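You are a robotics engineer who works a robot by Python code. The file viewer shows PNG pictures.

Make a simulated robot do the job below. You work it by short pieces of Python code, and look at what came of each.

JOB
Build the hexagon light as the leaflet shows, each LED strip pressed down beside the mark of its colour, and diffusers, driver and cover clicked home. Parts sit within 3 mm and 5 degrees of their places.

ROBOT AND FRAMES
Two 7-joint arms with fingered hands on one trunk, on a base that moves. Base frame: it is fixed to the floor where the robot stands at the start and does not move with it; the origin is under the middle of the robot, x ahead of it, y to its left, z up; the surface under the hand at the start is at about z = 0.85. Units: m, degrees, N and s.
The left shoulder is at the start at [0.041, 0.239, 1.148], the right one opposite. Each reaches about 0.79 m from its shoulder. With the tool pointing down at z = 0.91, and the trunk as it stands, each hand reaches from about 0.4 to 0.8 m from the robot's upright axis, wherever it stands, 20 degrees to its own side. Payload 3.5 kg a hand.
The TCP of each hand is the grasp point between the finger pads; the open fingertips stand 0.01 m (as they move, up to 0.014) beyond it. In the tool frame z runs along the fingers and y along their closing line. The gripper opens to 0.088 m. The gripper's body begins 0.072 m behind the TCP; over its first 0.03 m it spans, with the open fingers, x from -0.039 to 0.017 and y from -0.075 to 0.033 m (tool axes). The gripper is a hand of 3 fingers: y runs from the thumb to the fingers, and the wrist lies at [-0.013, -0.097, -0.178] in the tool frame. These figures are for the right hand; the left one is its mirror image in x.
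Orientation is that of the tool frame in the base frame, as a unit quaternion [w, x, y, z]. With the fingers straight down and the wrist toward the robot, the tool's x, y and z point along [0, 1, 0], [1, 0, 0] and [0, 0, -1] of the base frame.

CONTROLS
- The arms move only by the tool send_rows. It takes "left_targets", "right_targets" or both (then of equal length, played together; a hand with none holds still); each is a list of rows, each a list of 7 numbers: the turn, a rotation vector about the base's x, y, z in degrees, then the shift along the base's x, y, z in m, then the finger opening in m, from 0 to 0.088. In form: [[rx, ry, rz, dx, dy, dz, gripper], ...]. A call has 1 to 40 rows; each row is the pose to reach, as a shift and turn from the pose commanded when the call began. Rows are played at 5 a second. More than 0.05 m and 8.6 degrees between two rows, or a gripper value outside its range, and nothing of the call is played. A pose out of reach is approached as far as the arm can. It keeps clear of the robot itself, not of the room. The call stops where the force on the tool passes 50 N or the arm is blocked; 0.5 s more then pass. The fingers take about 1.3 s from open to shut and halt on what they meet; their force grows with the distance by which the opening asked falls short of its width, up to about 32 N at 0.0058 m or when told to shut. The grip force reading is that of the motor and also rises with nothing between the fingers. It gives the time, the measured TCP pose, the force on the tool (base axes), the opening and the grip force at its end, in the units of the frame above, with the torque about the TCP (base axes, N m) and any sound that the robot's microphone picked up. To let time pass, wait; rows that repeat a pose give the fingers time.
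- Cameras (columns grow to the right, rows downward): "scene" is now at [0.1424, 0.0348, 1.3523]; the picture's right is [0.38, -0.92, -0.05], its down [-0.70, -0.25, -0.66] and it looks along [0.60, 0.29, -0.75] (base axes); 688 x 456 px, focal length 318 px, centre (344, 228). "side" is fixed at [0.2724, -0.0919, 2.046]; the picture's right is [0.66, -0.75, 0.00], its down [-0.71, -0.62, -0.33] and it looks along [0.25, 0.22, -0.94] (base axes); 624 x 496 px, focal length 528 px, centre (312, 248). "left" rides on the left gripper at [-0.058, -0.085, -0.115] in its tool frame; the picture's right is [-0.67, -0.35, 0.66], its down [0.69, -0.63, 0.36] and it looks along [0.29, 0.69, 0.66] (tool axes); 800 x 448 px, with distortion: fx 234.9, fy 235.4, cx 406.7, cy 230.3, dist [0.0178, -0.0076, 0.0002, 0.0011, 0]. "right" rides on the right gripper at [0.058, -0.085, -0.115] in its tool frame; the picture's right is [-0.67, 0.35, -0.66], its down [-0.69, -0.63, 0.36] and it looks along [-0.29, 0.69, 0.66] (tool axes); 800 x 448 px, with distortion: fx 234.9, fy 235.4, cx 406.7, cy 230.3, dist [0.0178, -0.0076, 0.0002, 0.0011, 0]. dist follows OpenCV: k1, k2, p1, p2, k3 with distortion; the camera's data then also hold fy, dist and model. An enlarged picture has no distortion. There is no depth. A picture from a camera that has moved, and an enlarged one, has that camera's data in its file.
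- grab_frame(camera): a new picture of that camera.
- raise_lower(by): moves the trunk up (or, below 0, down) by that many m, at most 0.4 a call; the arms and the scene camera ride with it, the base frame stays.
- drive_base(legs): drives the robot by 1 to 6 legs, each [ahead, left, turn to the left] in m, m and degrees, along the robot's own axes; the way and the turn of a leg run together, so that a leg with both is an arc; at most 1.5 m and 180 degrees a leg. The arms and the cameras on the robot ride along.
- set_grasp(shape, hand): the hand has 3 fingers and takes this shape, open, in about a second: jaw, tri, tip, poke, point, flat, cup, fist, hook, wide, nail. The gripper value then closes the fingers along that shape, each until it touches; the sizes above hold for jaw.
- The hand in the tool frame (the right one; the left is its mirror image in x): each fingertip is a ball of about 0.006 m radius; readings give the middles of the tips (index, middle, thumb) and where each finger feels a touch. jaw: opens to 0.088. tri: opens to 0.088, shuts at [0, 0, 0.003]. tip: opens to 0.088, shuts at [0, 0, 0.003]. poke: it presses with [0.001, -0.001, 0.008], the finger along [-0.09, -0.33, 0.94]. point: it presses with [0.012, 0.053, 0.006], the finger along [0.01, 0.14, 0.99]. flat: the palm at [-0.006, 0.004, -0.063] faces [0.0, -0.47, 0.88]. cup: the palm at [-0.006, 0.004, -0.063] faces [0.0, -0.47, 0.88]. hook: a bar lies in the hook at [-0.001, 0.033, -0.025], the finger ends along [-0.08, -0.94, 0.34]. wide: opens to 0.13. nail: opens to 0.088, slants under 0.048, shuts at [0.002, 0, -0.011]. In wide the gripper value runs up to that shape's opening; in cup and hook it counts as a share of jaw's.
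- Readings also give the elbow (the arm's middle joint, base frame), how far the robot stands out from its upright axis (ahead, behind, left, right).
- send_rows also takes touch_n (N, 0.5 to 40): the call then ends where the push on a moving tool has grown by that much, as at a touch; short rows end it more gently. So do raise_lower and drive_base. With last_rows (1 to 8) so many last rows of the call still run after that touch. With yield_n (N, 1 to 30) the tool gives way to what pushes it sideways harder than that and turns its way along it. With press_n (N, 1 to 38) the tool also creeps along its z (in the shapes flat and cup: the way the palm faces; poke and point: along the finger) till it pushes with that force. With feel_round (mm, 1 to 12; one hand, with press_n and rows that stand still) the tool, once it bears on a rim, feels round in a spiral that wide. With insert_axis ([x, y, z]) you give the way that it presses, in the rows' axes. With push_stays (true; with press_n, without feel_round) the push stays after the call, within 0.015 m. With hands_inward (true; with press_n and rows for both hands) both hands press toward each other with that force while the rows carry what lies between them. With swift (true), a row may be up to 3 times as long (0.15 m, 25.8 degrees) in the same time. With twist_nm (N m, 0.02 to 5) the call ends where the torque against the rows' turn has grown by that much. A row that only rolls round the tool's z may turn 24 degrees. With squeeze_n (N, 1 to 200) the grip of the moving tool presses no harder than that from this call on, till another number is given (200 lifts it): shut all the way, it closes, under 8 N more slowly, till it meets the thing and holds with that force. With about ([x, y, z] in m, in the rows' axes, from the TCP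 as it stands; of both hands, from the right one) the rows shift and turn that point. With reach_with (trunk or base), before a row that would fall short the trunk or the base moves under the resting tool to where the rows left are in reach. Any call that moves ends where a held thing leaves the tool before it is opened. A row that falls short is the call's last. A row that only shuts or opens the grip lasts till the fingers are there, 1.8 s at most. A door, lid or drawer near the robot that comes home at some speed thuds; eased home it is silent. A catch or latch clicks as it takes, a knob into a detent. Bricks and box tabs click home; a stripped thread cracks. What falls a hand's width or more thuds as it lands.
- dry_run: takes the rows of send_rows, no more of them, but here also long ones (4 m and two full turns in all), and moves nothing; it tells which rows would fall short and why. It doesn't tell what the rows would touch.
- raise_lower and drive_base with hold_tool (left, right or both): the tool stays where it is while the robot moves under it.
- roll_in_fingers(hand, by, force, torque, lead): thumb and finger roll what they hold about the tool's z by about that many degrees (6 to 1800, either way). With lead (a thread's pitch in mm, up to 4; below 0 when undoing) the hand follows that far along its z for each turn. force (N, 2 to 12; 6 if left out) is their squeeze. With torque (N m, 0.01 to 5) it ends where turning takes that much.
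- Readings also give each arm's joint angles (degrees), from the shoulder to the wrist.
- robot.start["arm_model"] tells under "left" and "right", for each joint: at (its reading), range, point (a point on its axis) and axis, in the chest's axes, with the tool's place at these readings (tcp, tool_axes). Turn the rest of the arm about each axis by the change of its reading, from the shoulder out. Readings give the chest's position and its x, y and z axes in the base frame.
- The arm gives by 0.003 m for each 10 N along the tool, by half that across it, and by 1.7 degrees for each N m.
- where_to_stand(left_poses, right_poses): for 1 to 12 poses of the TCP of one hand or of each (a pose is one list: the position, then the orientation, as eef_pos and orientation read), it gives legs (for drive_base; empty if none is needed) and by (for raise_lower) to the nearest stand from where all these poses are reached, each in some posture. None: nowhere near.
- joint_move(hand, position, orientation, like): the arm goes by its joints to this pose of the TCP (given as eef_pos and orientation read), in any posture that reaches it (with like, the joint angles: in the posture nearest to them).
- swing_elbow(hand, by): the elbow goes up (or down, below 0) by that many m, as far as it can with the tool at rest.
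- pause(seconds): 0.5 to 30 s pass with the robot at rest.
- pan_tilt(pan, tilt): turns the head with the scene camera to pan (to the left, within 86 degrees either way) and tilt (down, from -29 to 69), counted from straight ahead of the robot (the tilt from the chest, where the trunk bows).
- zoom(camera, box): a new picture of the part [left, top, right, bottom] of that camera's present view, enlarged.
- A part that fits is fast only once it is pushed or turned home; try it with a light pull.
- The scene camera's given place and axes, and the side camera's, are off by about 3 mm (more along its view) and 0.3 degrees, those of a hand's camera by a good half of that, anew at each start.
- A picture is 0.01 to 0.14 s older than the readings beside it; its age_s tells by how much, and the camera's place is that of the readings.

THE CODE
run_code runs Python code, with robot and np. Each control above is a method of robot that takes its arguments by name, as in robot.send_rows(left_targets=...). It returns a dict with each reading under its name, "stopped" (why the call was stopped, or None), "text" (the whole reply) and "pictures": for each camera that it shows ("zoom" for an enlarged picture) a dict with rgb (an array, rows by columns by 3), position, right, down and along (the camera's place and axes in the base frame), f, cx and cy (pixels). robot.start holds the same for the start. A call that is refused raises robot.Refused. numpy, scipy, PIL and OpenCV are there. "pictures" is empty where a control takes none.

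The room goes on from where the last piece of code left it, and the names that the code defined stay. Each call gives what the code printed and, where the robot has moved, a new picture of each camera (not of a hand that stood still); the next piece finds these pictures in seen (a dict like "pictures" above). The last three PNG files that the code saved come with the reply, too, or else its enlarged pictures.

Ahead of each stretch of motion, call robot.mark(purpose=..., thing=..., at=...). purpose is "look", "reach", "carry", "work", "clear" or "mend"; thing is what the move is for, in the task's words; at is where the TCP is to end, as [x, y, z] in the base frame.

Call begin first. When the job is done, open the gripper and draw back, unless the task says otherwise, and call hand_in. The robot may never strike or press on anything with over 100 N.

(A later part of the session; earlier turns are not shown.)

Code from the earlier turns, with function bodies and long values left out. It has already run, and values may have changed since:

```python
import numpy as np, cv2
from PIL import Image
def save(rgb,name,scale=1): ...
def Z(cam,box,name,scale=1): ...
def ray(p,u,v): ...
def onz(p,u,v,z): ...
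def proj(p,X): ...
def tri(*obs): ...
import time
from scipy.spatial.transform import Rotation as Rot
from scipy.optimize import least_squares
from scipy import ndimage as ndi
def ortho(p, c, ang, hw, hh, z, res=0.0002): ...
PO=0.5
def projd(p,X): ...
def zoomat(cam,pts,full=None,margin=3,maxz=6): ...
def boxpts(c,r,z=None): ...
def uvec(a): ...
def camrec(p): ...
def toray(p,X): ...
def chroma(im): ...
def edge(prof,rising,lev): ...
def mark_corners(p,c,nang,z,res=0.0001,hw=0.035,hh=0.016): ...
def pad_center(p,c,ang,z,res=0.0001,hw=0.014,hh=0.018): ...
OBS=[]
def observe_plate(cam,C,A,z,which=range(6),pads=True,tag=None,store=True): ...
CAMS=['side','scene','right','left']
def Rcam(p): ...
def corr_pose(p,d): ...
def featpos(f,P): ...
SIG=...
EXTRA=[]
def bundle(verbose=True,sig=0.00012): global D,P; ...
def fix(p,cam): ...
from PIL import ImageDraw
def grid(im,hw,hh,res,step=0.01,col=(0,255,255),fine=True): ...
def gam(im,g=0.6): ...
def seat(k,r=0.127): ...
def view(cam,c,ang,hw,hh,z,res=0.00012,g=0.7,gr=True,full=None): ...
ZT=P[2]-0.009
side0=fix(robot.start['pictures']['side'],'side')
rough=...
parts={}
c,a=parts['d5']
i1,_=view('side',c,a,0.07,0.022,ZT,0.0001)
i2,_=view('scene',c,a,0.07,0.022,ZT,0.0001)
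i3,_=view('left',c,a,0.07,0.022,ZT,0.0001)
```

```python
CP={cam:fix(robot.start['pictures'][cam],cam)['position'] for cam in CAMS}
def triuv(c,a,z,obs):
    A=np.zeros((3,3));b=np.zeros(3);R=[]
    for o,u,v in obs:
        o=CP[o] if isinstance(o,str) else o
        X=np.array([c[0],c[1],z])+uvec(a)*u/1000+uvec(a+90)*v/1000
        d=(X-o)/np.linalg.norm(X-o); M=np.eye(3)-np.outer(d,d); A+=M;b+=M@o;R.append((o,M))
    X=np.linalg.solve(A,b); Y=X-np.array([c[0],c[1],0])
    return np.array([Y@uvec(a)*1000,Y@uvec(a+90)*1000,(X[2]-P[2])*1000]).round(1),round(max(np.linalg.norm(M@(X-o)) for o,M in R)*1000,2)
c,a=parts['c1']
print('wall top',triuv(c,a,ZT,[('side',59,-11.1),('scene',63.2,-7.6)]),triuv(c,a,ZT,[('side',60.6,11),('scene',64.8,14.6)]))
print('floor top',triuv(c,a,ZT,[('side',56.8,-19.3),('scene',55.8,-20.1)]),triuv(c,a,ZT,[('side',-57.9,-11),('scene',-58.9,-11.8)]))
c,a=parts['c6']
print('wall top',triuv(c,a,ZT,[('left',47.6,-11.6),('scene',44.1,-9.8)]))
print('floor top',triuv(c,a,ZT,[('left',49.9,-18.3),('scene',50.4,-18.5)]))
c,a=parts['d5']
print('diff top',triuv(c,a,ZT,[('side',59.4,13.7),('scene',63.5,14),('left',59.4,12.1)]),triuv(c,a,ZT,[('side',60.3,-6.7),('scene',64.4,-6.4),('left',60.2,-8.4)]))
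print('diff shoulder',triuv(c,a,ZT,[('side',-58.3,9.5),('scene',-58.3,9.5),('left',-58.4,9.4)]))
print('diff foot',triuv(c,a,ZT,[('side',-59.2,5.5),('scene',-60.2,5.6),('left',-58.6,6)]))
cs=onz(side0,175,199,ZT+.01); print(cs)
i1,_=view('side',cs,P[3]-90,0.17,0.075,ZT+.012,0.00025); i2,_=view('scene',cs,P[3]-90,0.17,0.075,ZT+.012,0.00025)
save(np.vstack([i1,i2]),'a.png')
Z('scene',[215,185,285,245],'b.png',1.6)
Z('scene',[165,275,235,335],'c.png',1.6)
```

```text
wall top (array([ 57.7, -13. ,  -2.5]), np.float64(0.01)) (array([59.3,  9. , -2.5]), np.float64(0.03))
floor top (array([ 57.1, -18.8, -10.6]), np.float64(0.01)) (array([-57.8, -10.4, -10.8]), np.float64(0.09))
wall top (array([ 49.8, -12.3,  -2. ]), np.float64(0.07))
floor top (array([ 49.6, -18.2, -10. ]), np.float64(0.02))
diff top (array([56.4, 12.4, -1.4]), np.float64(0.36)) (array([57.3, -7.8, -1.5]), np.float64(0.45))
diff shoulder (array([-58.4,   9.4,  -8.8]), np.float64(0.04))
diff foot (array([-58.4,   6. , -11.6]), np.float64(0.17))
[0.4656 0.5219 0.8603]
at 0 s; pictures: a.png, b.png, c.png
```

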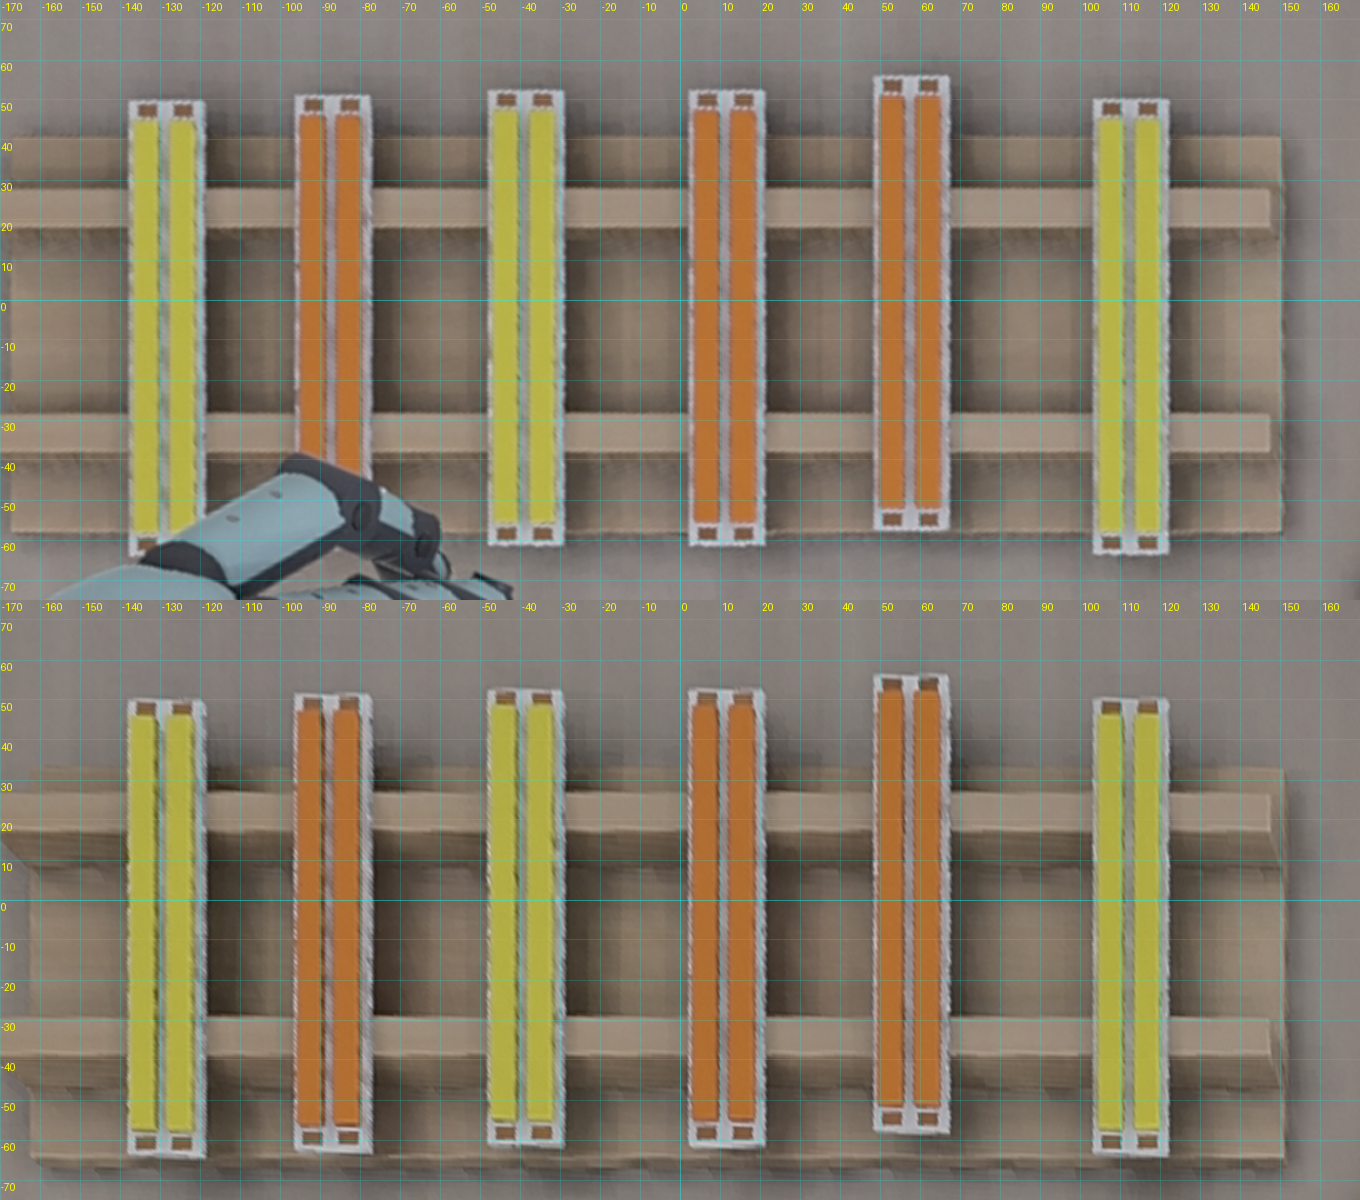

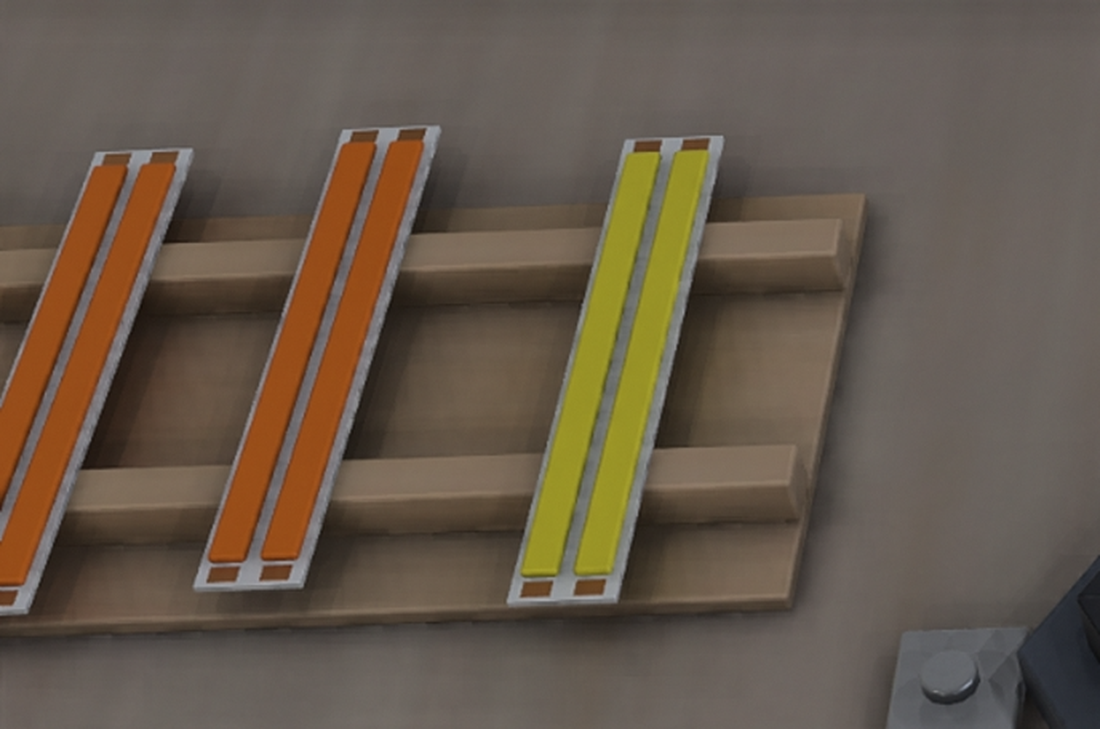

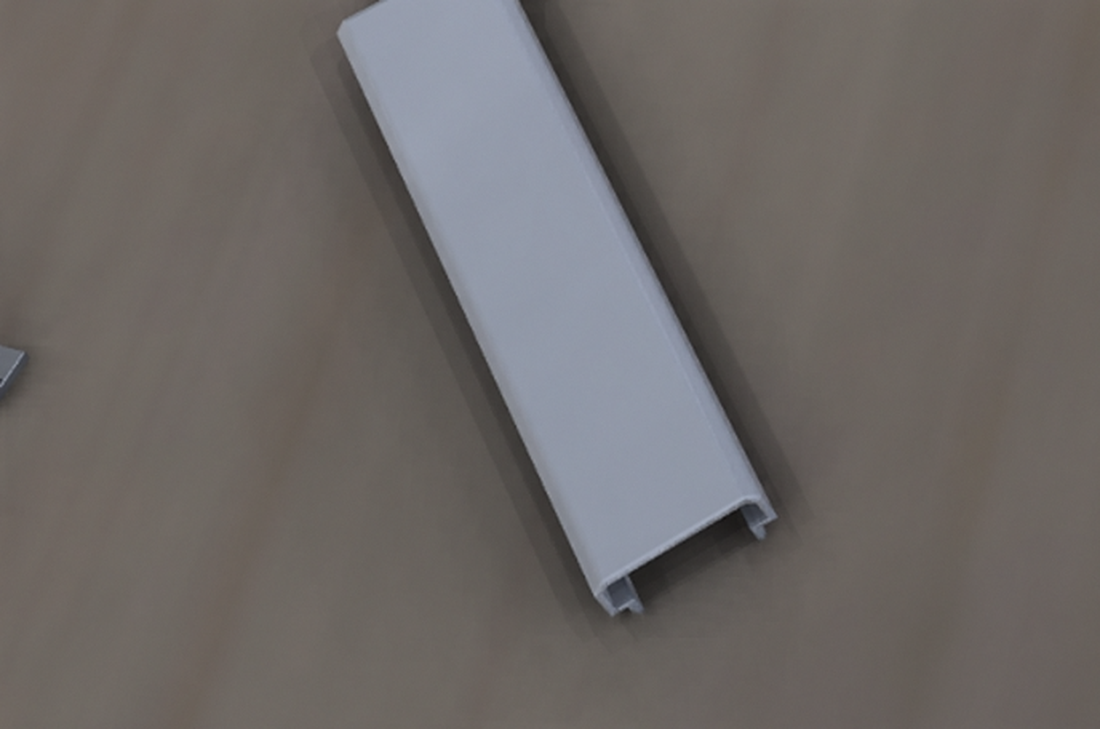

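```python
a1=Z('right',[325,290,459,380],'a.png')['rgb']; a2=Z('right',[385,185,519,260],'a.png')['rgb']
save(np.vstack([gam(a1,.6),gam(a2,.6)]),'a.png')
a1=Z('scene',[90,90,205,166],'b.png')['rgb']; a2=Z('scene',[10,140,125,216],'b.png')['rgb']
save(np.vstack([gam(a1,.6),gam(a2,.6)]),'b.png')
Z('side',[0,240,330,496],'c.png',1.6)
```

```text
at 0 s; pictures: a.png, b.png, c.png
```

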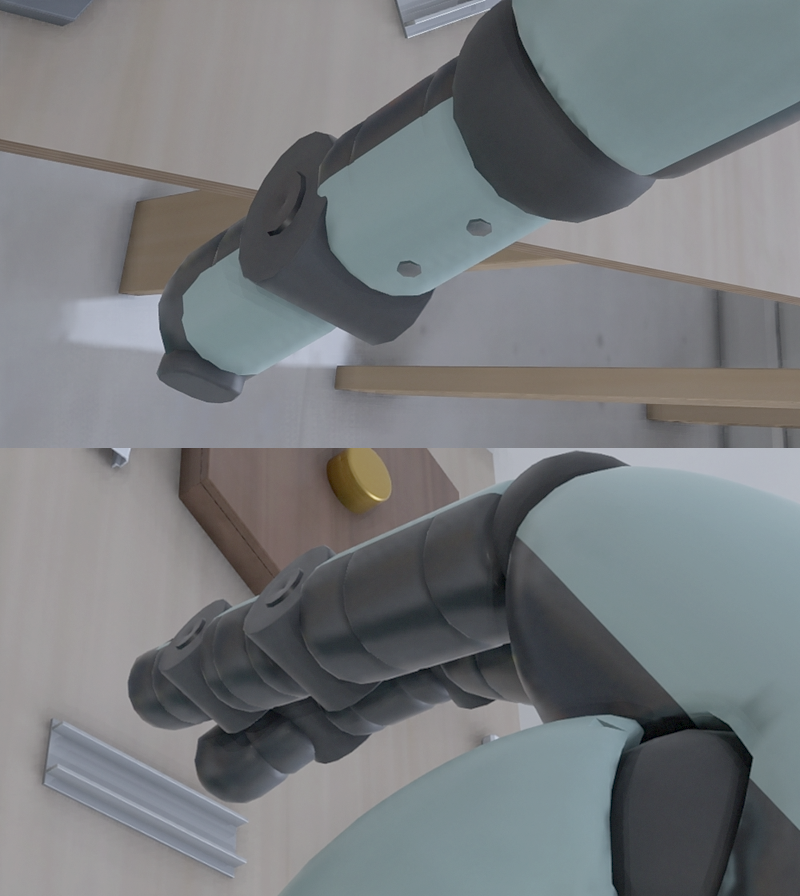

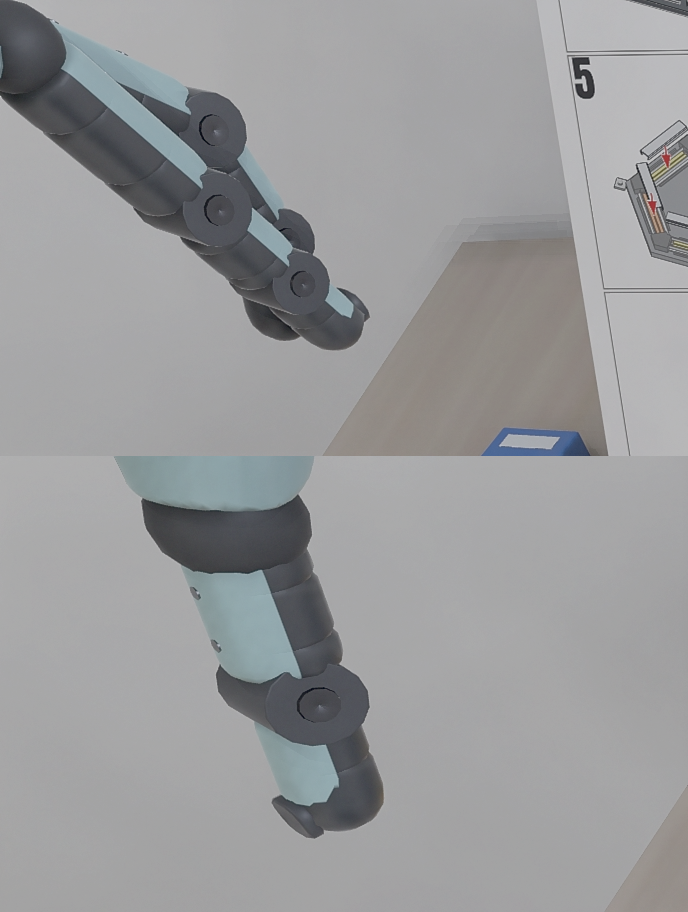

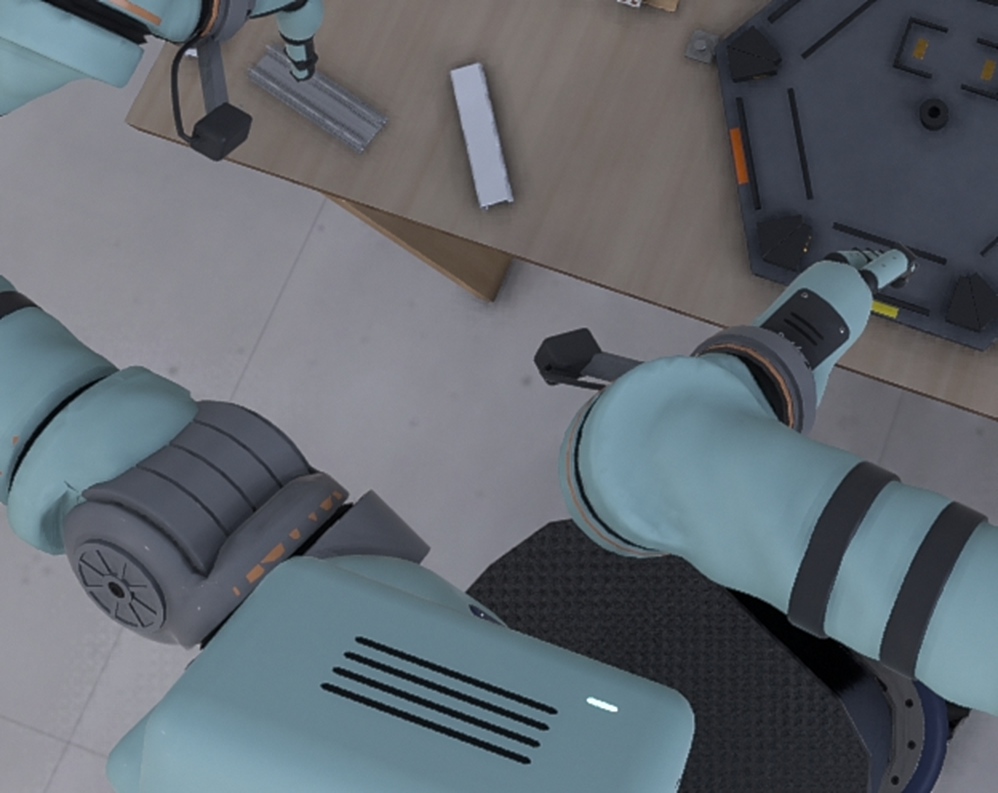

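```python
from scipy.optimize import minimize
def prism(poly,L,y0=0):
    # poly: convex CCW polygon in (y,z), extruded along x; returns halfspaces and edges
    poly=np.array(poly,float)/1000; L=L/1000; hs=[(np.array([1.,0,0]),L/2),(np.array([-1.,0,0]),L/2)]; E=[]
    for i in range(len(poly)):
        a,b=poly[i],poly[(i+1)%len(poly)]; n=np.array([0,b[1]-a[1],-(b[0]-a[0])]); n/=np.linalg.norm(n); hs.append((n,n[1:]@a))
        E.append((np.r_[-L/2,a],np.r_[L/2,a]))
        for s in(-1,1): E.append((np.r_[s*L/2,a],np.r_[s*L/2,b]))
    return hs,E
def rect(y0,y1,z0,z1): return [(y0,z0),(y1,z0),(y1,z1),(y0,z1)]
def mk(prs,drop=None):
    E=[e for p in prs for e in p[1]]
    if drop: E=[e for e in E if not drop(e)]
    return dict(solids=[p[0] for p in prs],edges=E)
def m_channel(L=115,W=34,t=1.5,H=9.7,wo=12,wi=10): return mk([prism(rect(-W/2,W/2,0,t),L),prism(rect(wi,wo,t,H),L),prism(rect(-wo,-wi,t,H),L)],lambda e:e[0][2]==0 and e[1][2]==0 and False)
def m_diff(L=115,w=12,H=10.5,ch=2,s=3): return mk([prism([(-w,s),(w,s),(w,H-ch),(w-ch,H),(-w+ch,H),(-w,H-ch)],L)],lambda e:abs(e[0][2]-s/1000)<1e-9 and abs(e[1][2]-s/1000)<1e-9 and e[0][0]==e[1][0])
def m_strip(L=113,w=9.25,t=1.5,Ll=103,t2=2.5): return mk([prism(rect(-w,w,0,t),L),prism(rect(1.4,7.6,t,t2),Ll),prism(rect(-7.6,-1.4,t,t2),Ll)])
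def visible(model,pts,cam):
    vis=np.ones(len(pts),bool); d=cam-pts; d/=np.linalg.norm(d,axis=1)[:,None]
    for hs in model['solids']:
        t0=np.full(len(pts),2e-4);t1=np.full(len(pts),1.); 
        for n,h in hs:
            den=d@n; num=h-3e-5-pts@n; t=num/np.where(abs(den)<1e-9,1e-9,den)
            t1=np.where(den>=0,np.minimum(t1,t),t1); t0=np.where(den<0,np.maximum(t0,t),t0)
        vis&=~(t0<t1)
    return vis
def poseR(v): return Rot.from_euler('ZYX',[v[3],v[4],v[5]],degrees=True).as_matrix()
def chunks(model,v,p,n=6):
    R=poseR(v); cam=R.T@(p['position']-v[:3]); out=[];W=[]
    for a,b in model['edges']:
        L=np.linalg.norm(b-a)
        if L<0.0012: continue
        m=max(1,int(round(L/0.008)))
        for i in range(m):
            t=(i+(np.arange(n)+.5)/n)/m; pts=a+(b-a)*t[:,None]
            if visible(model,pts,cam).all(): out.append(pts); W.append(L/m/0.008*(3 if abs(b[0]-a[0])<1e-6 else 1))
    return np.array(out),np.array(W)
def grads(p,sig):
    key=('g',round(sig,2))
    if key not in p:
        im=np.log(p['rgb'].astype(np.float32)+15)
        p[key]=[np.stack([ndi.gaussian_filter(im[...,c],sig,order=o) for c in range(3)],-1)*sig for o in((0,1),(1,0))]
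    return p[key]
def score(v,data,sig_mm):
    R=poseR(v); S=0
    for p,ch,W in data:
        mmpx=np.linalg.norm(v0g[:3]-p['position'])/p['f']*1000
        gx,gy=grads(p,max(0.7,sig_mm/mmpx))
        q=proj(p,(ch.reshape(-1,3)@R.T+v[:3])).reshape(len(ch),-1,2)
        t=q[:,-1]-q[:,0]; t/=np.linalg.norm(t,axis=1)[:,None]+1e-9
        co=[q[...,1].ravel()-PO,q[...,0].ravel()-PO]
        g=np.stack([(-ndi.map_coordinates(gx[...,c],co,order=1).reshape(q.shape[:2])*t[:,1:2]+ndi.map_coordinates(gy[...,c],co,order=1).reshape(q.shape[:2])*t[:,0:1]).mean(1) for c in range(3)],-1)
        g=np.linalg.norm(g,axis=1)
        S+=(W*np.sqrt(np.minimum(g,0.25)+0.002)).sum()
    return S
def fitpart(model,v,pics,dof=(0,1,3),rng=(5,5,5),sigs=(0.8,0.35,0.15),keep=None):
    global v0g
    v=np.array(v,float); v0g=v.copy()
    def mkdata(v):
        data=[]
        for p in pics:
            ch,W=chunks(model,v,p)
            if keep is not None:
                m=np.array([keep(p,c@poseR(v).T+v[:3],c) for c in ch]); ch,W=ch[m],W[m]
            if len(ch): data.append((p,ch,W))
        return data
    data=mkdata(v)
    def app(v,x,dof):
        w=v.copy(); d=np.zeros(6); d[list(dof)]=x
        w[:3]+=(uvec(v[3])*d[0]+uvec(v[3]+90)*d[1]+np.array([0,0,d[2]]))/1000; w[3:]+=d[3:]; return w
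    if rng:
        best=max(((score(app(v,[a,b],(1,3)),data,sigs[0]),a,b) for a in np.arange(-rng[1],rng[1]+.1,.7) for b in np.arange(-rng[2],rng[2]+.1,.8)))
        v=app(v,best[1:],(1,3))
        best=max((score(app(v,[a],(0,)),data,sigs[0]),a) for a in np.arange(-rng[0],rng[0]+.1,.4)); v=app(v,best[1:],(0,))
    for s in sigs[1:] if rng else sigs:
        data=mkdata(v); n=len(dof)
        r=minimize(lambda x:-score(app(v,x,dof),data,s),np.zeros(n),method='Nelder-Mead',options=dict(initial_simplex=np.vstack([np.zeros(n),np.eye(n)*s*1.2]),xatol=.01,fatol=1e-3))
        v=app(v,r.x,dof)
    return v,-r.fun/sum(W.sum() for _,_,W in data)
def overlay(model,v,p,size=(700,None),pad=0.008,g=.7,col=(255,0,0)):
    ch,W=chunks(model,v,p); q=proj(p,ch.reshape(-1,3)@poseR(v).T+v[:3])
    m=pad*p['f']/np.linalg.norm(v[:3]-p['position']); lo=np.maximum(q.min(0)-m,0).astype(int); hi=np.minimum(q.max(0)+m,p['rgb'].shape[1::-1]).astype(int)
    im=gam(p['rgb'][lo[1]:hi[1],lo[0]:hi[0]],g); k=size[0]/max(im.shape[:2]); im=cv2.resize(im,None,fx=k,fy=k,interpolation=cv2.INTER_CUBIC)
    for x,y in ((q-lo)*k-.5)[::2]:
        if 0<=x<im.shape[1]-1 and 0<=y<im.shape[0]-1: im[int(round(y)),int(round(x))]=col
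    return im
def sheet(ims,name,cols=3):
    rows=[ims[i:i+cols] for i in range(0,len(ims),cols)]; W=max(sum(i.shape[1] for i in r) for r in rows); H=sum(max(i.shape[0] for i in r) for r in rows)
    S=np.zeros((H,W,3),np.uint8); y=0
    for r in rows:
        x=0
        for i in r: S[y:y+i.shape[0],x:x+i.shape[1]]=i; x+=i.shape[1]
        y+=max(i.shape[0] for i in r)
    save(S,name)
def partpic(cam,v,full=None,hl=0.066,hw=0.026,h=0.012):
    R=poseR(v); pts=np.array([v[:3]+R@[a*hl,b*hw,c] for a in(-1,1) for b in(-1,1) for c in (0,h)])
    raw=zoomat(cam,pts,full); p=fix(raw,cam); p['raw']=camrec(raw); p['cam']=cam; return p
ZT=P[2]-0.012
MC=m_channel();MD=m_diff();MS=m_strip()
POSE={};PICS={};ims=[]
t0=time.time()
for n,cams in [('c1',['side','scene']),('c2',['side','scene']),('c3',['side','scene']),('c4',['side','scene']),('c5',['side','right']),('c6',['left','scene'])]:
    c,a=parts[n]; v=np.array([c[0],c[1],ZT,a,0,0]); PICS[n]=[partpic(k,v) for k in cams]
    v,sc=fitpart(MC,v,PICS[n],rng=(8,5,6)); v2,sc2=fitpart(MC,v,PICS[n],dof=(0,1,2,3),rng=None,sigs=(.3,.15)); POSE[n]=v2; print(n,v,sc,v2,sc2)
    ims+=[overlay(MC,v2,p,(480,)) for p in PICS[n]]
sheet(ims,'a.png',4); print(time.time()-t0)
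```

```text
c1 [  0.6815  -0.1059   0.8473 -68.8336   0.       0.    ] 0.32410564039406914 [  0.682   -0.1059   0.8467 -68.8525   0.       0.    ] 0.3381923257397223
c2 [  0.5784  -0.1552   0.8473 -39.3521   0.       0.    ] 0.35904200290032495 [  0.5785  -0.1552   0.847  -39.3529   0.       0.    ] 0.360436144618747
c3 [  0.7654  -0.2589   0.8473 -31.0771   0.       0.    ] 0.3712140481846711 [  0.7656  -0.2589   0.847  -31.0735   0.       0.    ] 0.3729145762914284
c4 [  0.6683  -0.3505   0.8473 -50.4284   0.       0.    ] 0.3487450403605222 [  0.6683  -0.3505   0.8473 -50.4263   0.       0.    ] 0.3488597522251142
c5 [ 0.8353  0.0908  0.8473 24.9045  0.      0.    ] 0.3170523075515731 [ 0.8359  0.091   0.8467 24.9232  0.      0.    ] 0.3215449118266232
c6 [  0.2358   0.5274   0.8473 -81.6397   0.       0.    ] 0.30257972688613827 [  0.2357   0.5271   0.8481 -81.6818   0.       0.    ] 0.31363785788001997
36.830323457717896
at 0 s; pictures: a.png
```

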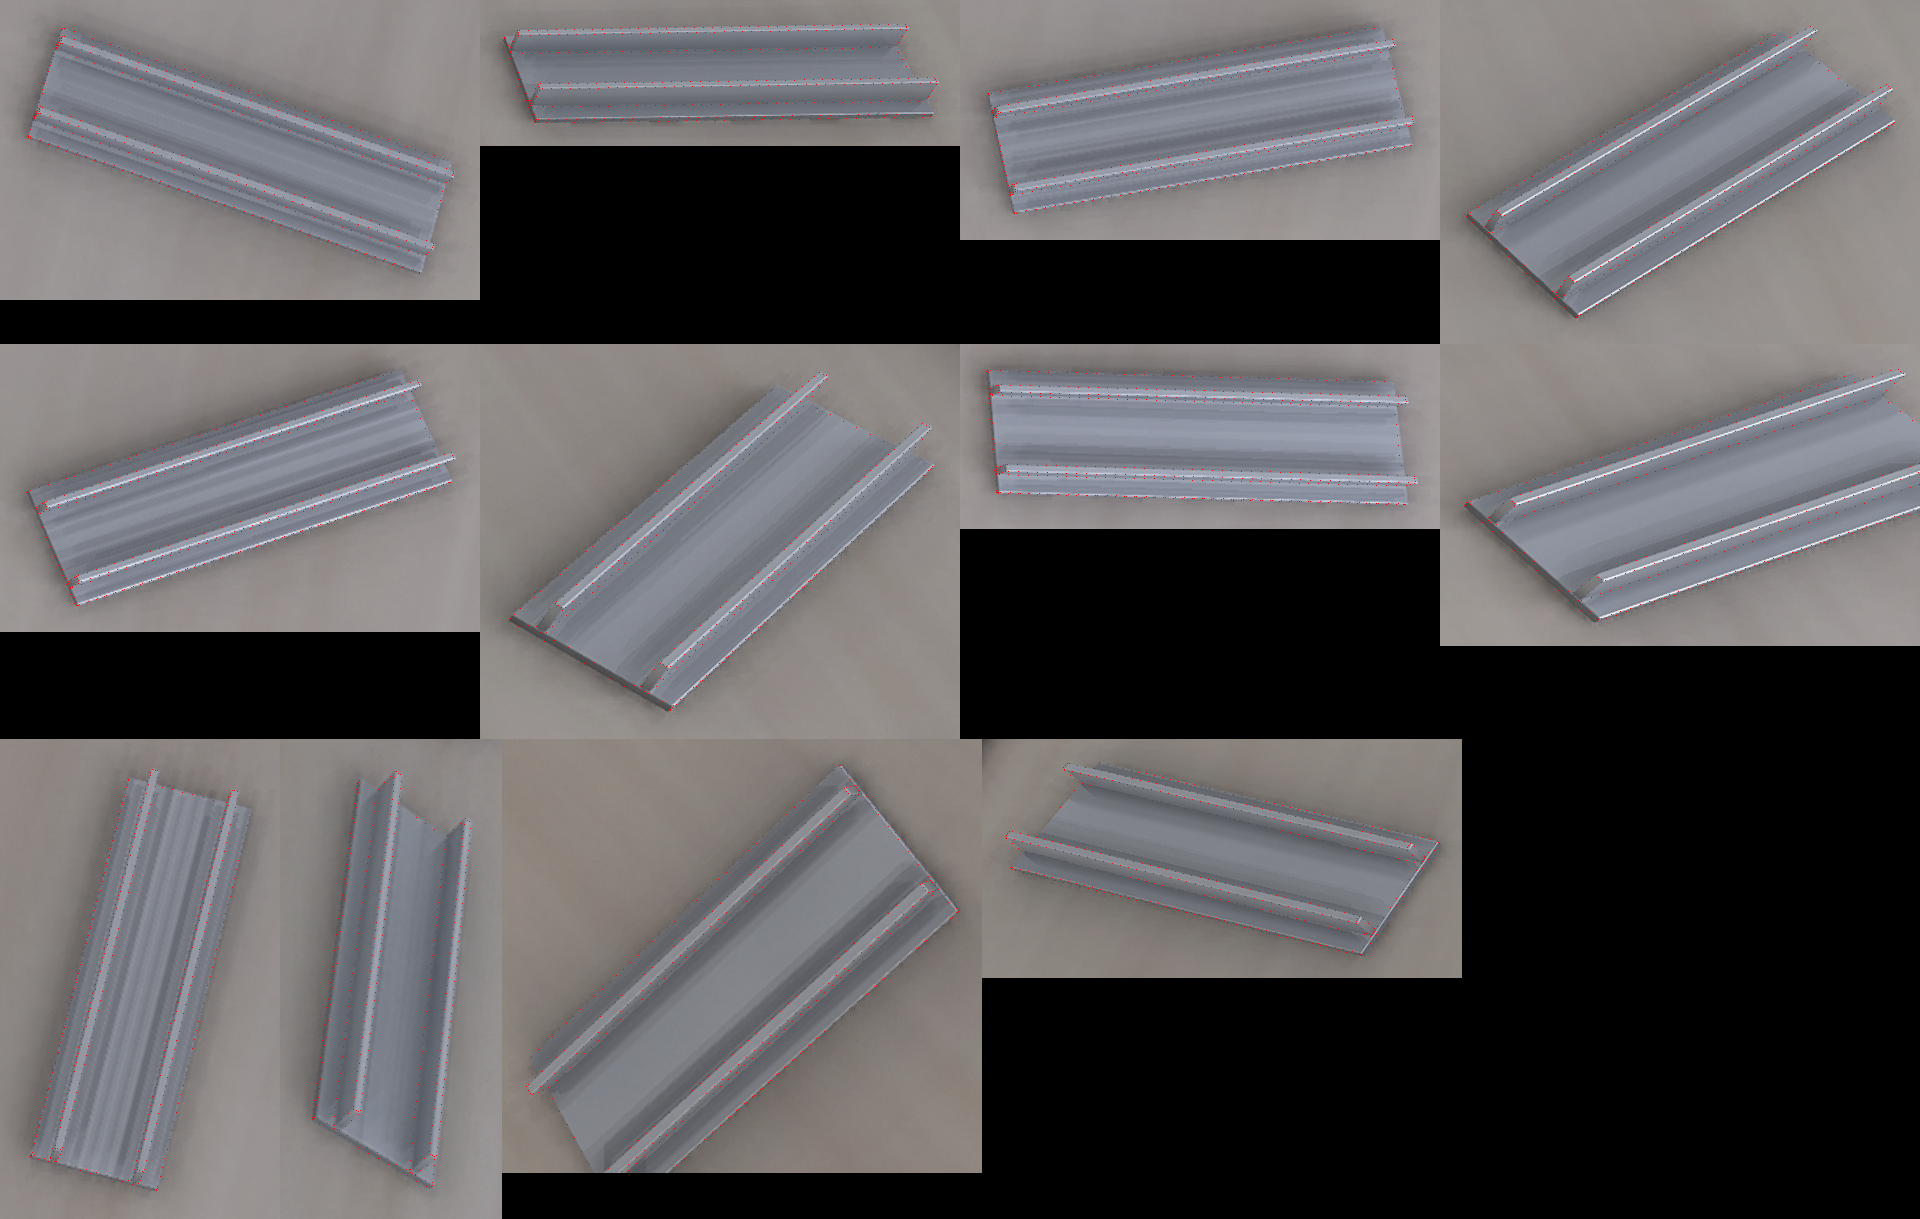

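```python
scene0=fix(robot.start['pictures']['scene'],'scene')
A_=onz(scene0,68,305,ZT+.008);B_=onz(scene0,95,255,ZT+.008); parts['d6']=[(A_+B_)/2,np.degrees(np.arctan2(*(B_-A_)[1::-1]))]
ims=[]
for n,cams in [('d1',['side','right']),('d2',['side','right']),('d3',['side','right']),('d4',['side','scene']),('d5',['side','scene','left']),('d6',['scene'])]:
    c,a=parts[n]; v=np.array([c[0],c[1],ZT,a,0,0]); PICS[n]=[partpic(k,v) for k in cams]
    v,sc=fitpart(MD,v,PICS[n],rng=(8,6,6)); POSE[n]=v; print(n,v,sc)
    ims+=[overlay(MD,v,p,(380,)) for p in PICS[n]]
sheet(ims,'a.png',4)
ims=[]
for i,(u,w) in enumerate([(-128.3,-7),(-86.7,-5.5),(-38.5,-4.3),(11.8,-4.3),(57.8,-.6),(112.8,-6.6)]):
    n='s%d'%(i+1); c=cs+uvec(P[3]-90)*u/1000+uvec(P[3])*w/1000; v=np.array([c[0],c[1],P[2]+0.0015,P[3],0,0]); PICS[n]=[partpic(k,v,hw=.015,h=.003) for k in ['side','scene']]
    v,sc=fitpart(MS,v,PICS[n],dof=(0,1,2,3),rng=(2,2,2)); POSE[n]=v; print(n,v,sc)
    if i in(0,5): ims+=[overlay(MS,v,p,(700,)) for p in PICS[n]]
sheet(ims,'b.png',4)
pd1=fix(Z('side',[120,105,190,161],'x.png'),'side'); pd2=fix(Z('scene',[140,150,210,196],'x.png'),'scene'); pv1=fix(Z('side',[440,160,580,271],'x.png'),'side'); pv2=fix(Z('scene',[480,110,610,196],'x.png'),'scene')
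sheet([gam(p['rgb'],.7) for p in (pd1,pd2,pv1,pv2)],'c.png',2)
```

```text
d1 [ 0.7916  0.1641  0.8473 22.0942  0.      0.    ] 0.38055218801182356
d2 [ 0.8884  0.0223  0.8473 16.2776  0.      0.    ] 0.4063580850244467
d3 [  0.9262   0.1804   0.8473 -70.4974   0.       0.    ] 0.4113454060485569
d4 [ 0.8771 -0.327   0.8473 24.7935  0.      0.    ] 0.3934008403609596
d5 [ 0.2995  0.4055  0.8473 58.5279  0.      0.    ] 0.36375376162796497
d6 [ 0.2472  0.6463  0.8473 24.5039  0.      0.    ] 0.36287746811214566
s1 [ 0.4094  0.6371  0.8618 22.7432  0.      0.    ] 0.4236704759262558
s2 [ 0.4273  0.5999  0.861  22.7484  0.      0.    ] 0.4204259711020692
s3 [ 0.4468  0.5557  0.8612 22.7958  0.      0.    ] 0.4330352115263661
s4 [ 0.4662  0.5093  0.8612 22.7812  0.      0.    ] 0.4683373833918934
s5 [ 0.4869  0.4682  0.8607 22.7622  0.      0.    ] 0.47724190204721967
s6 [ 0.5029  0.415   0.8618 22.7564  0.      0.    ] 0.4408154336478106
at 0 s; pictures: b.png, x.png, c.png
```

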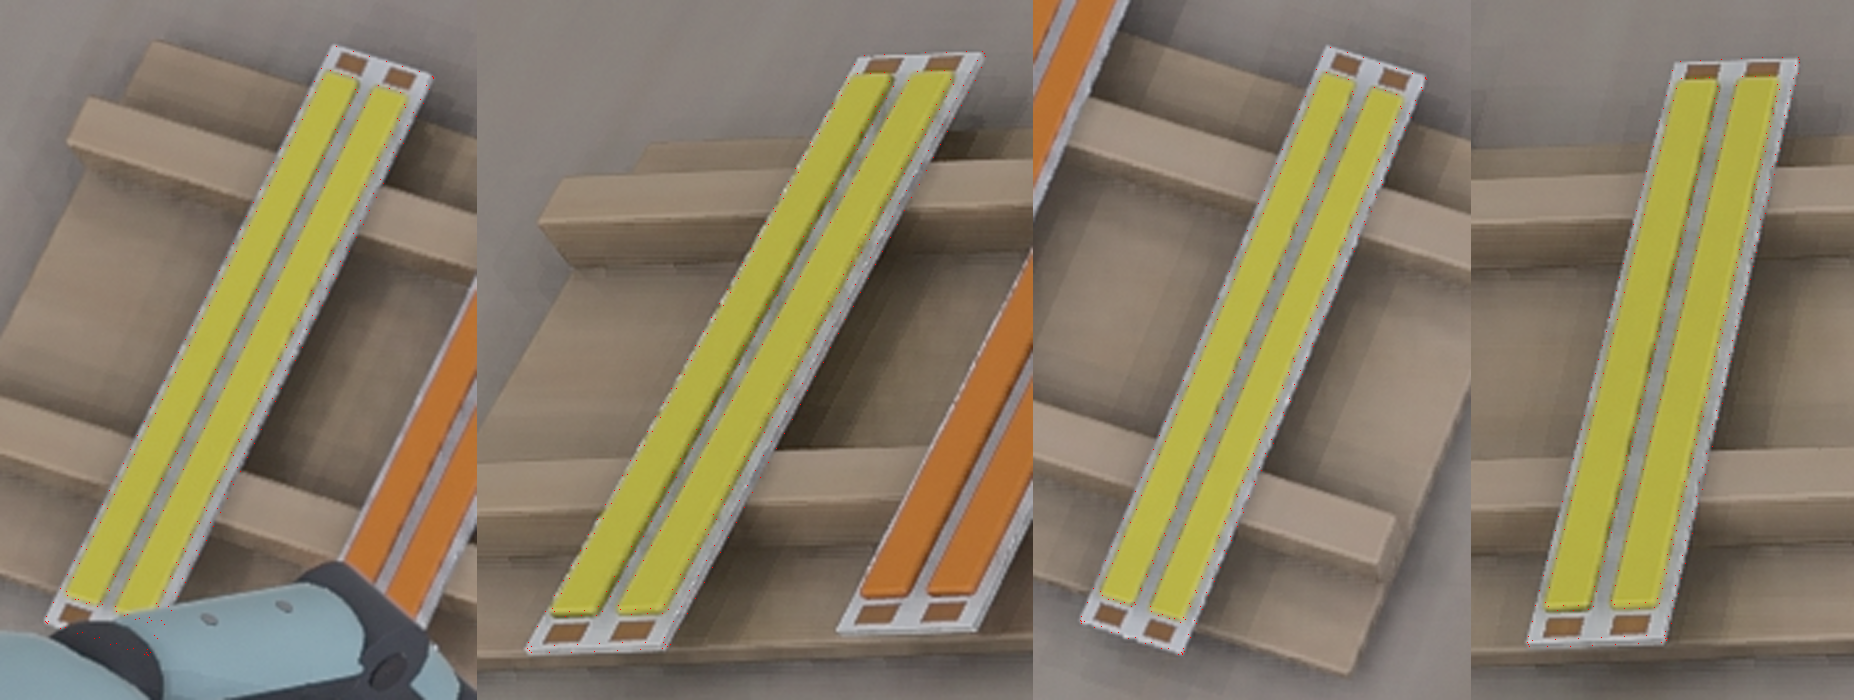

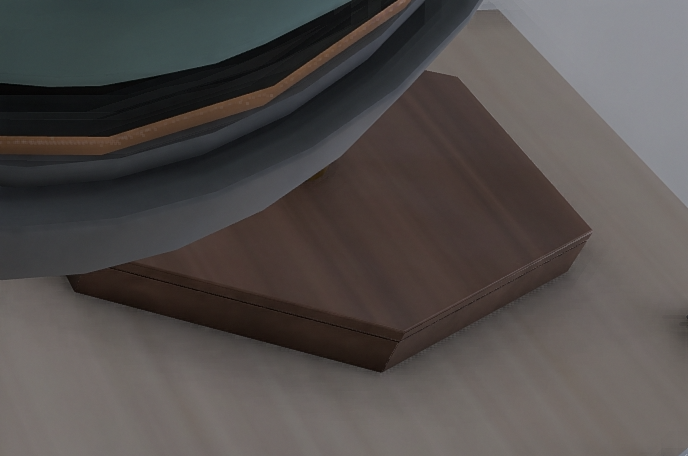

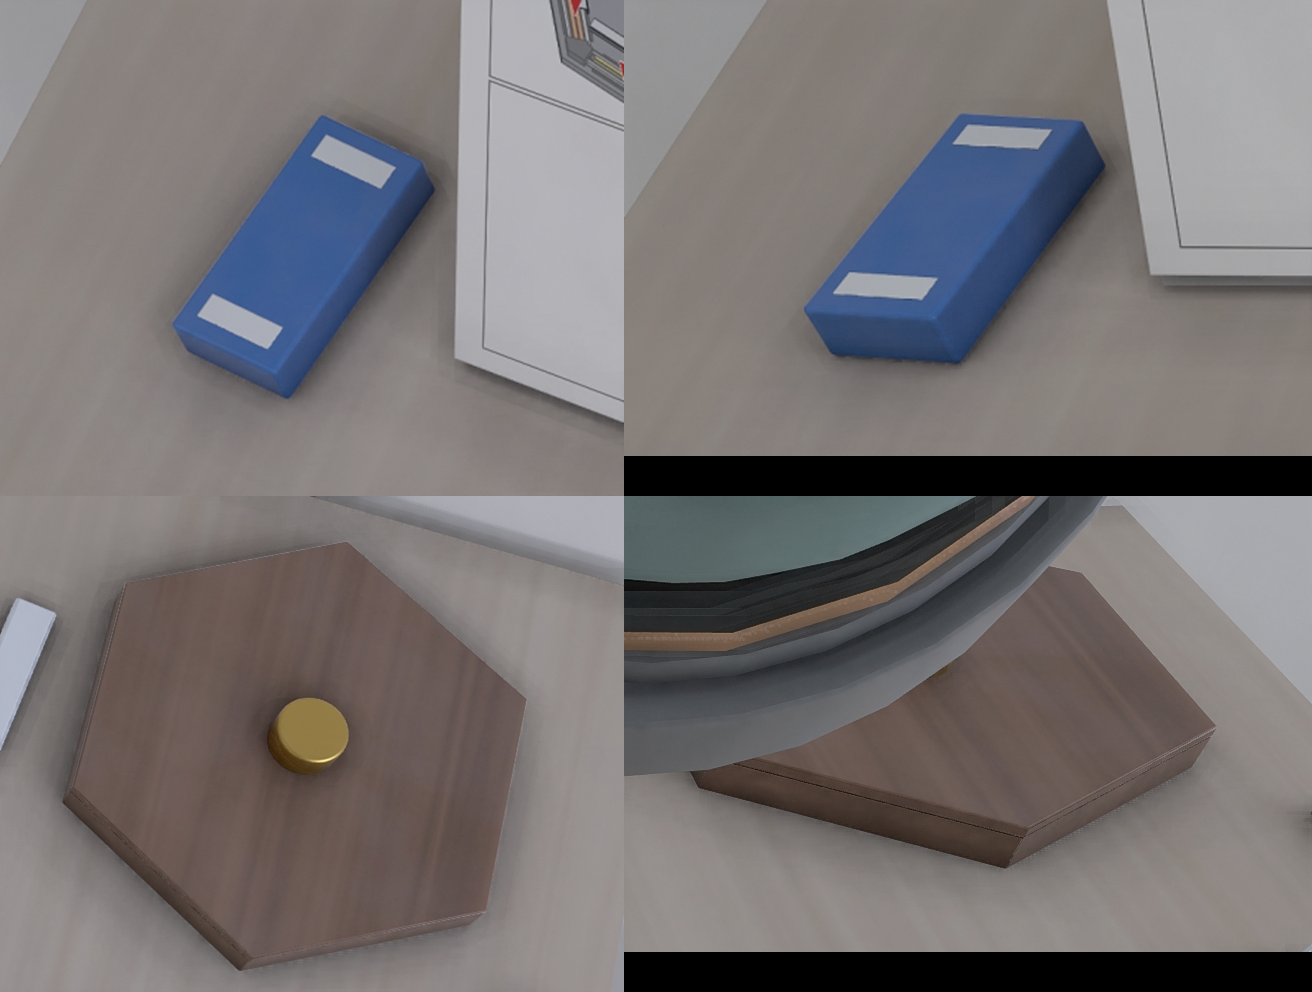

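```python
def T(X): 
    d=np.array(X,float).copy(); d[:2]-=P[:2]; return np.array([d@uvec(P[3]),d@uvec(P[3]+90),d[2]-ZT]).round(4)
def W_(x,y,z=0): return np.array([P[0],P[1],ZT+z])+uvec(P[3])*x+uvec(P[3]+90)*y
for a,b in [((322,115),(960,114)),((423,162),(1084,122)),((173,323),(804,309)),((277,371),(935,318)),((288,399),(961,363)),((455,358),(1150,274))]:
    X,e=tri((pd1,*a),(pd2,b[0]-624,b[1])); print('drv',X,T(X),e[0])
for a,b in [((487,910),(1215,724)),((250,958),(1027,830)),((241,969),(1006,867)),((526,699),(1082,572))]:
    X,e=tri((pv1,a[0],a[1]-496),(pv2,b[0]-624,b[1]-496)); print('cov',X,T(X),e[0])
for a,b in [((174.5,29),(172.5,41)),((351.5,91),(364,36)),((323,200),(363,178))]:
    X,e=tri((side0,*a),(scene0,*b)); print('leaf',X,T(X),e[0])
for q in [(42,277),(548,444),(592,183),(153,58)]: print('table',T(onz(side0,*q,ZT)))
print('robot',T([0,0,0]))
for n,v in POSE.items(): print(n,T(v[:3]),round(v[3]-P[3],1))
def Rtool(yaw): return np.stack([uvec(yaw+90),uvec(yaw),[0,0,-1]],1)
def quat(R): q=Rot.from_matrix(R).as_quat(); return [q[3],q[0],q[1],q[2]]
def Rq(q): return Rot.from_quat([q[1],q[2],q[3],q[0]]).as_matrix()
def pose7(p,yaw): return [float(x) for x in list(p)+quat(Rtool(yaw))]
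RS=0.1255
for hand in ['right','left']:
  for k in range(6):
    for yaw in [(P[3]+60*k+90)%180-90+j for j in (0,-180,180)]:
        if abs(yaw)>150: continue
        r=robot.where_to_stand(**{hand+'_poses':[pose7(seat(k,RS)+[0,0,0.012],yaw)]}); print(hand,k,round(yaw),r.get('legs'),r.get('by'))
print(r)
```

```text
drv [0.5939 0.7252 0.8626] [0.2718 0.511  0.0153] 0.00017534978171696372
drv [0.6027 0.6916 0.8619] [0.2669 0.4765 0.0146] 1.8386205057285615e-05
drv [0.5175 0.7068 0.862 ] [0.1943 0.5235 0.0147] 0.0001267494932966036
drv [0.5266 0.6732 0.8612] [0.1896 0.489  0.0139] 0.00021029041520251464
drv [0.5256 0.6724 0.8475] [0.1884 0.4887 0.0002] 0.000217034709437594
drv [0.5655 0.6426 0.853 ] [0.2136 0.4458 0.0057] 0.00013065132875678684
cov [ 0.9493 -0.248   0.8697] [ 0.223  -0.524   0.0224] 0.0004201034845997181
cov [ 0.8444 -0.1695  0.8691] [ 0.1566 -0.4109  0.0218] 0.0004235243605220657
cov [ 0.847  -0.1706  0.8467] [ 0.1585 -0.413  -0.0006] 0.0001728855979483941
cov [ 1.0668 -0.1979  0.8702] [ 0.3507 -0.5232  0.0229] 5.545815602370153e-05
leaf [0.7093 0.6891 1.113 ] [0.3642 0.433  0.2657] 0.00040153224456796946
leaf [0.8422 0.2919 1.1126] [0.3331 0.0153 0.2653] 0.0007955420665024604
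leaf [0.7084 0.2469 0.8482] [0.1923 0.0255 0.0009] 0.0019884947061617505
table [-0.2065  0.5963  0.    ]
table [-0.1975 -0.6043  0.    ]
table [ 0.4529 -0.6022  0.    ]
table [0.4536 0.6058 0.    ]
robot [-0.5565  0.072  -0.8473]
c1 [ 0.0314 -0.2895 -0.0006] -91.6
c2 [-0.0831 -0.2949 -0.0003] -62.1
c3 [ 0.0493 -0.463  -0.0003] -53.8
c4 [-0.0758 -0.5097 -0.    ] -73.2
c5 [ 0.2495 -0.1675 -0.0006] 2.2
c6 [-0.1352  0.4669  0.0008] -104.4
d1 [ 0.237  -0.0829  0.    ] -0.7
d2 [ 0.2714 -0.2512  0.    ] -6.5
d3 [ 0.3673 -0.12    0.    ] -93.3
d4 [ 0.1258 -0.5689  0.    ] 2.0
d5 [-0.1234  0.33    0.    ] 35.8
d6 [-0.0784  0.5724  0.    ] 1.7
s1 [0.0675 0.501  0.0144] -0.0
s2 [0.0697 0.4598 0.0137] -0.0
s3 [0.0706 0.4116 0.0139] 0.0
s4 [0.0705 0.3613 0.0139] 0.0
s5 [0.0737 0.3153 0.0134] -0.0
s6 [0.0678 0.2601 0.0145] -0.0
right 0 23 [[0.075, 0.075, 0.0]] -0.2
right 1 83 [[0.075, 0.075, 0.0]] -0.2
right 1 -97 [[0.15, 0.225, 0.0], [0.0, 0.0, 15.0]] 0.0
right 2 -37 [[0.0, 0.15, 0.0]] 0.0
right 2 143 [[0.075, 0.075, 0.0]] -0.1
right 3 23 [] 0.0
right 4 83 [] -0.1
right 4 -97 [[0.075, 0.075, 0.0]] -0.1
right 5 -37 [[0.075, 0.075, 0.0]] -0.1
right 5 143 [[0.15, 0.0, 0.0], [0.0, 0.0, 15.0]] -0.1
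left 0 23 [[0.075, 0.0, 0.0]] 0.0
left 1 83 [] -0.1
left 1 -97 [[0.075, 0.0, 0.0]] -0.1
left 2 -37 [] 0.0
left 2 143 [] -0.1
left 3 23 [] 0.0
left 4 83 [[0.075, -0.075, 0.0]] 0.0
left 4 -97 [[0.075, 0.0, 0.0]] 0.0
left 5 -37 [] -0.2
left 5 143 [[0.225, -0.15, 0.0]] 0.0
{'stopped': None, 'text': 'legs: [[0.225, -0.15, 0.0]]\nby: 0.0', 'legs': [[0.225, -0.15, 0.0]], 'by': 0.0, 'pictures': {}}
at 0 s; pictures: scene, side
```

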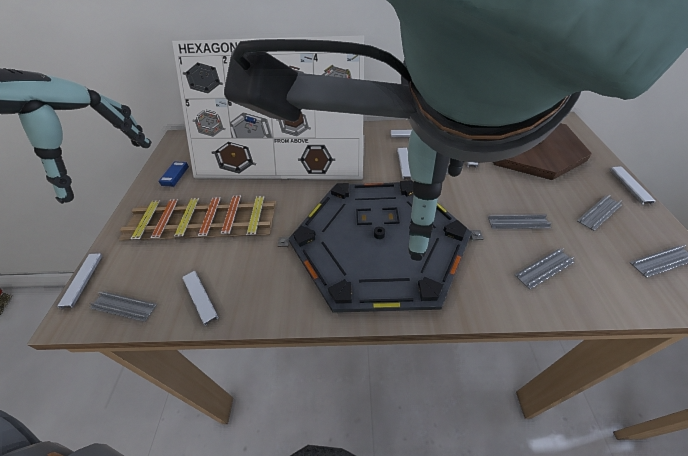

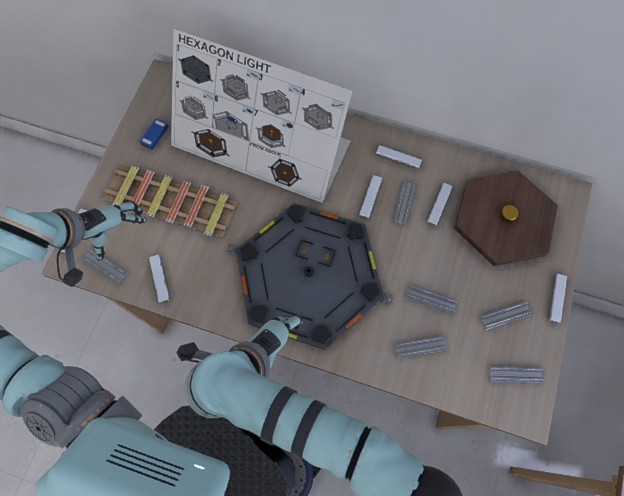

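```python
q1=fix(Z('side',[130,340,326,496],'x.png'),'side'); q2=fix(Z('scene',[0,330,420,456],'x.png'),'scene'); q3=fix(Z('right',[0,300,300,448],'x.png'),'right'); q4=fix(Z('left',[600,240,800,448],'x.png'),'left')
sheet([gam(p['rgb'],.5) for p in (q1,q2,q3,q4)],'a.png',2)
AM=robot.start['arm_model']
def fk(hand,q):
    m=AM[hand]; R=np.eye(3); t=np.zeros(3); pts=[];axs=[]
    for i in range(7):
        ax=np.array(m['axis'][i]); ax=ax/np.linalg.norm(ax); pt=np.array(m['point'][i])
        pts.append(R@pt+t); axs.append(R@ax)
        Ri=Rot.from_rotvec(ax*np.radians(q[i]-m['at'][i])).as_matrix()
        t=t+R@(pt-Ri@pt); R=R@Ri
    return R@np.array(m['tcp'])+t, R@np.array(m['tool_axes']).T, np.array(pts),np.array(axs)
for h in ['left','right']:
    p_,R_,pts,_=fk(h,AM[h]['at']); Rc=np.array(robot.start['chest axes']).T
    print(Rc@p_+robot.start['chest position'],robot.start[h+'_eef_pos'], Rc@pts[3]+robot.start['chest position'],robot.start[h+'_elbow'])
    print(np.linalg.norm(pts[3]-pts[1]),np.linalg.norm(pts[5]-pts[3]),R_.T@(pts[5]-p_),R_.T@(pts[6]-p_))
r=robot.dry_run(right_targets=[[0,0,21,0.34,-0.155,-0.31,0.04]]); print(r)
```

```text
[0.2994 0.3914 1.1489] [0.3022, 0.3933, 1.1468] [0.0008 0.5384 1.1721] [0.0031, 0.5385, 1.1706]
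0.3025169582023461 0.28738662112213925 [ 0.0126 -0.0968 -0.1778] [ 0.0127 -0.0638 -0.1339]
[0.3366 0.0485 1.1716] [0.3395, 0.0495, 1.17] [ 0.299  -0.2448  1.3706] [0.3016, -0.2446, 1.3688]
0.30251761932158594 0.2873257558938982 [-0.0127 -0.0969 -0.1779] [-0.0127 -0.0639 -0.1339]
{'stopped': None, 'text': 'every row is in reach\nright fingertips at the last pose, as now bent (base frame): [[0.722, -0.084, 0.859], [0.728, -0.096, 0.858], [0.631, -0.124, 0.86]]', 'every row is in reach': '', 'right fingertips at the last pose, as now bent (base frame)': [[0.722, -0.084, 0.859], [0.728, -0.096, 0.858], [0.631, -0.124, 0.86]], 'pictures': {}}
at 0 s; pictures: scene, side, x.png, a.png
```

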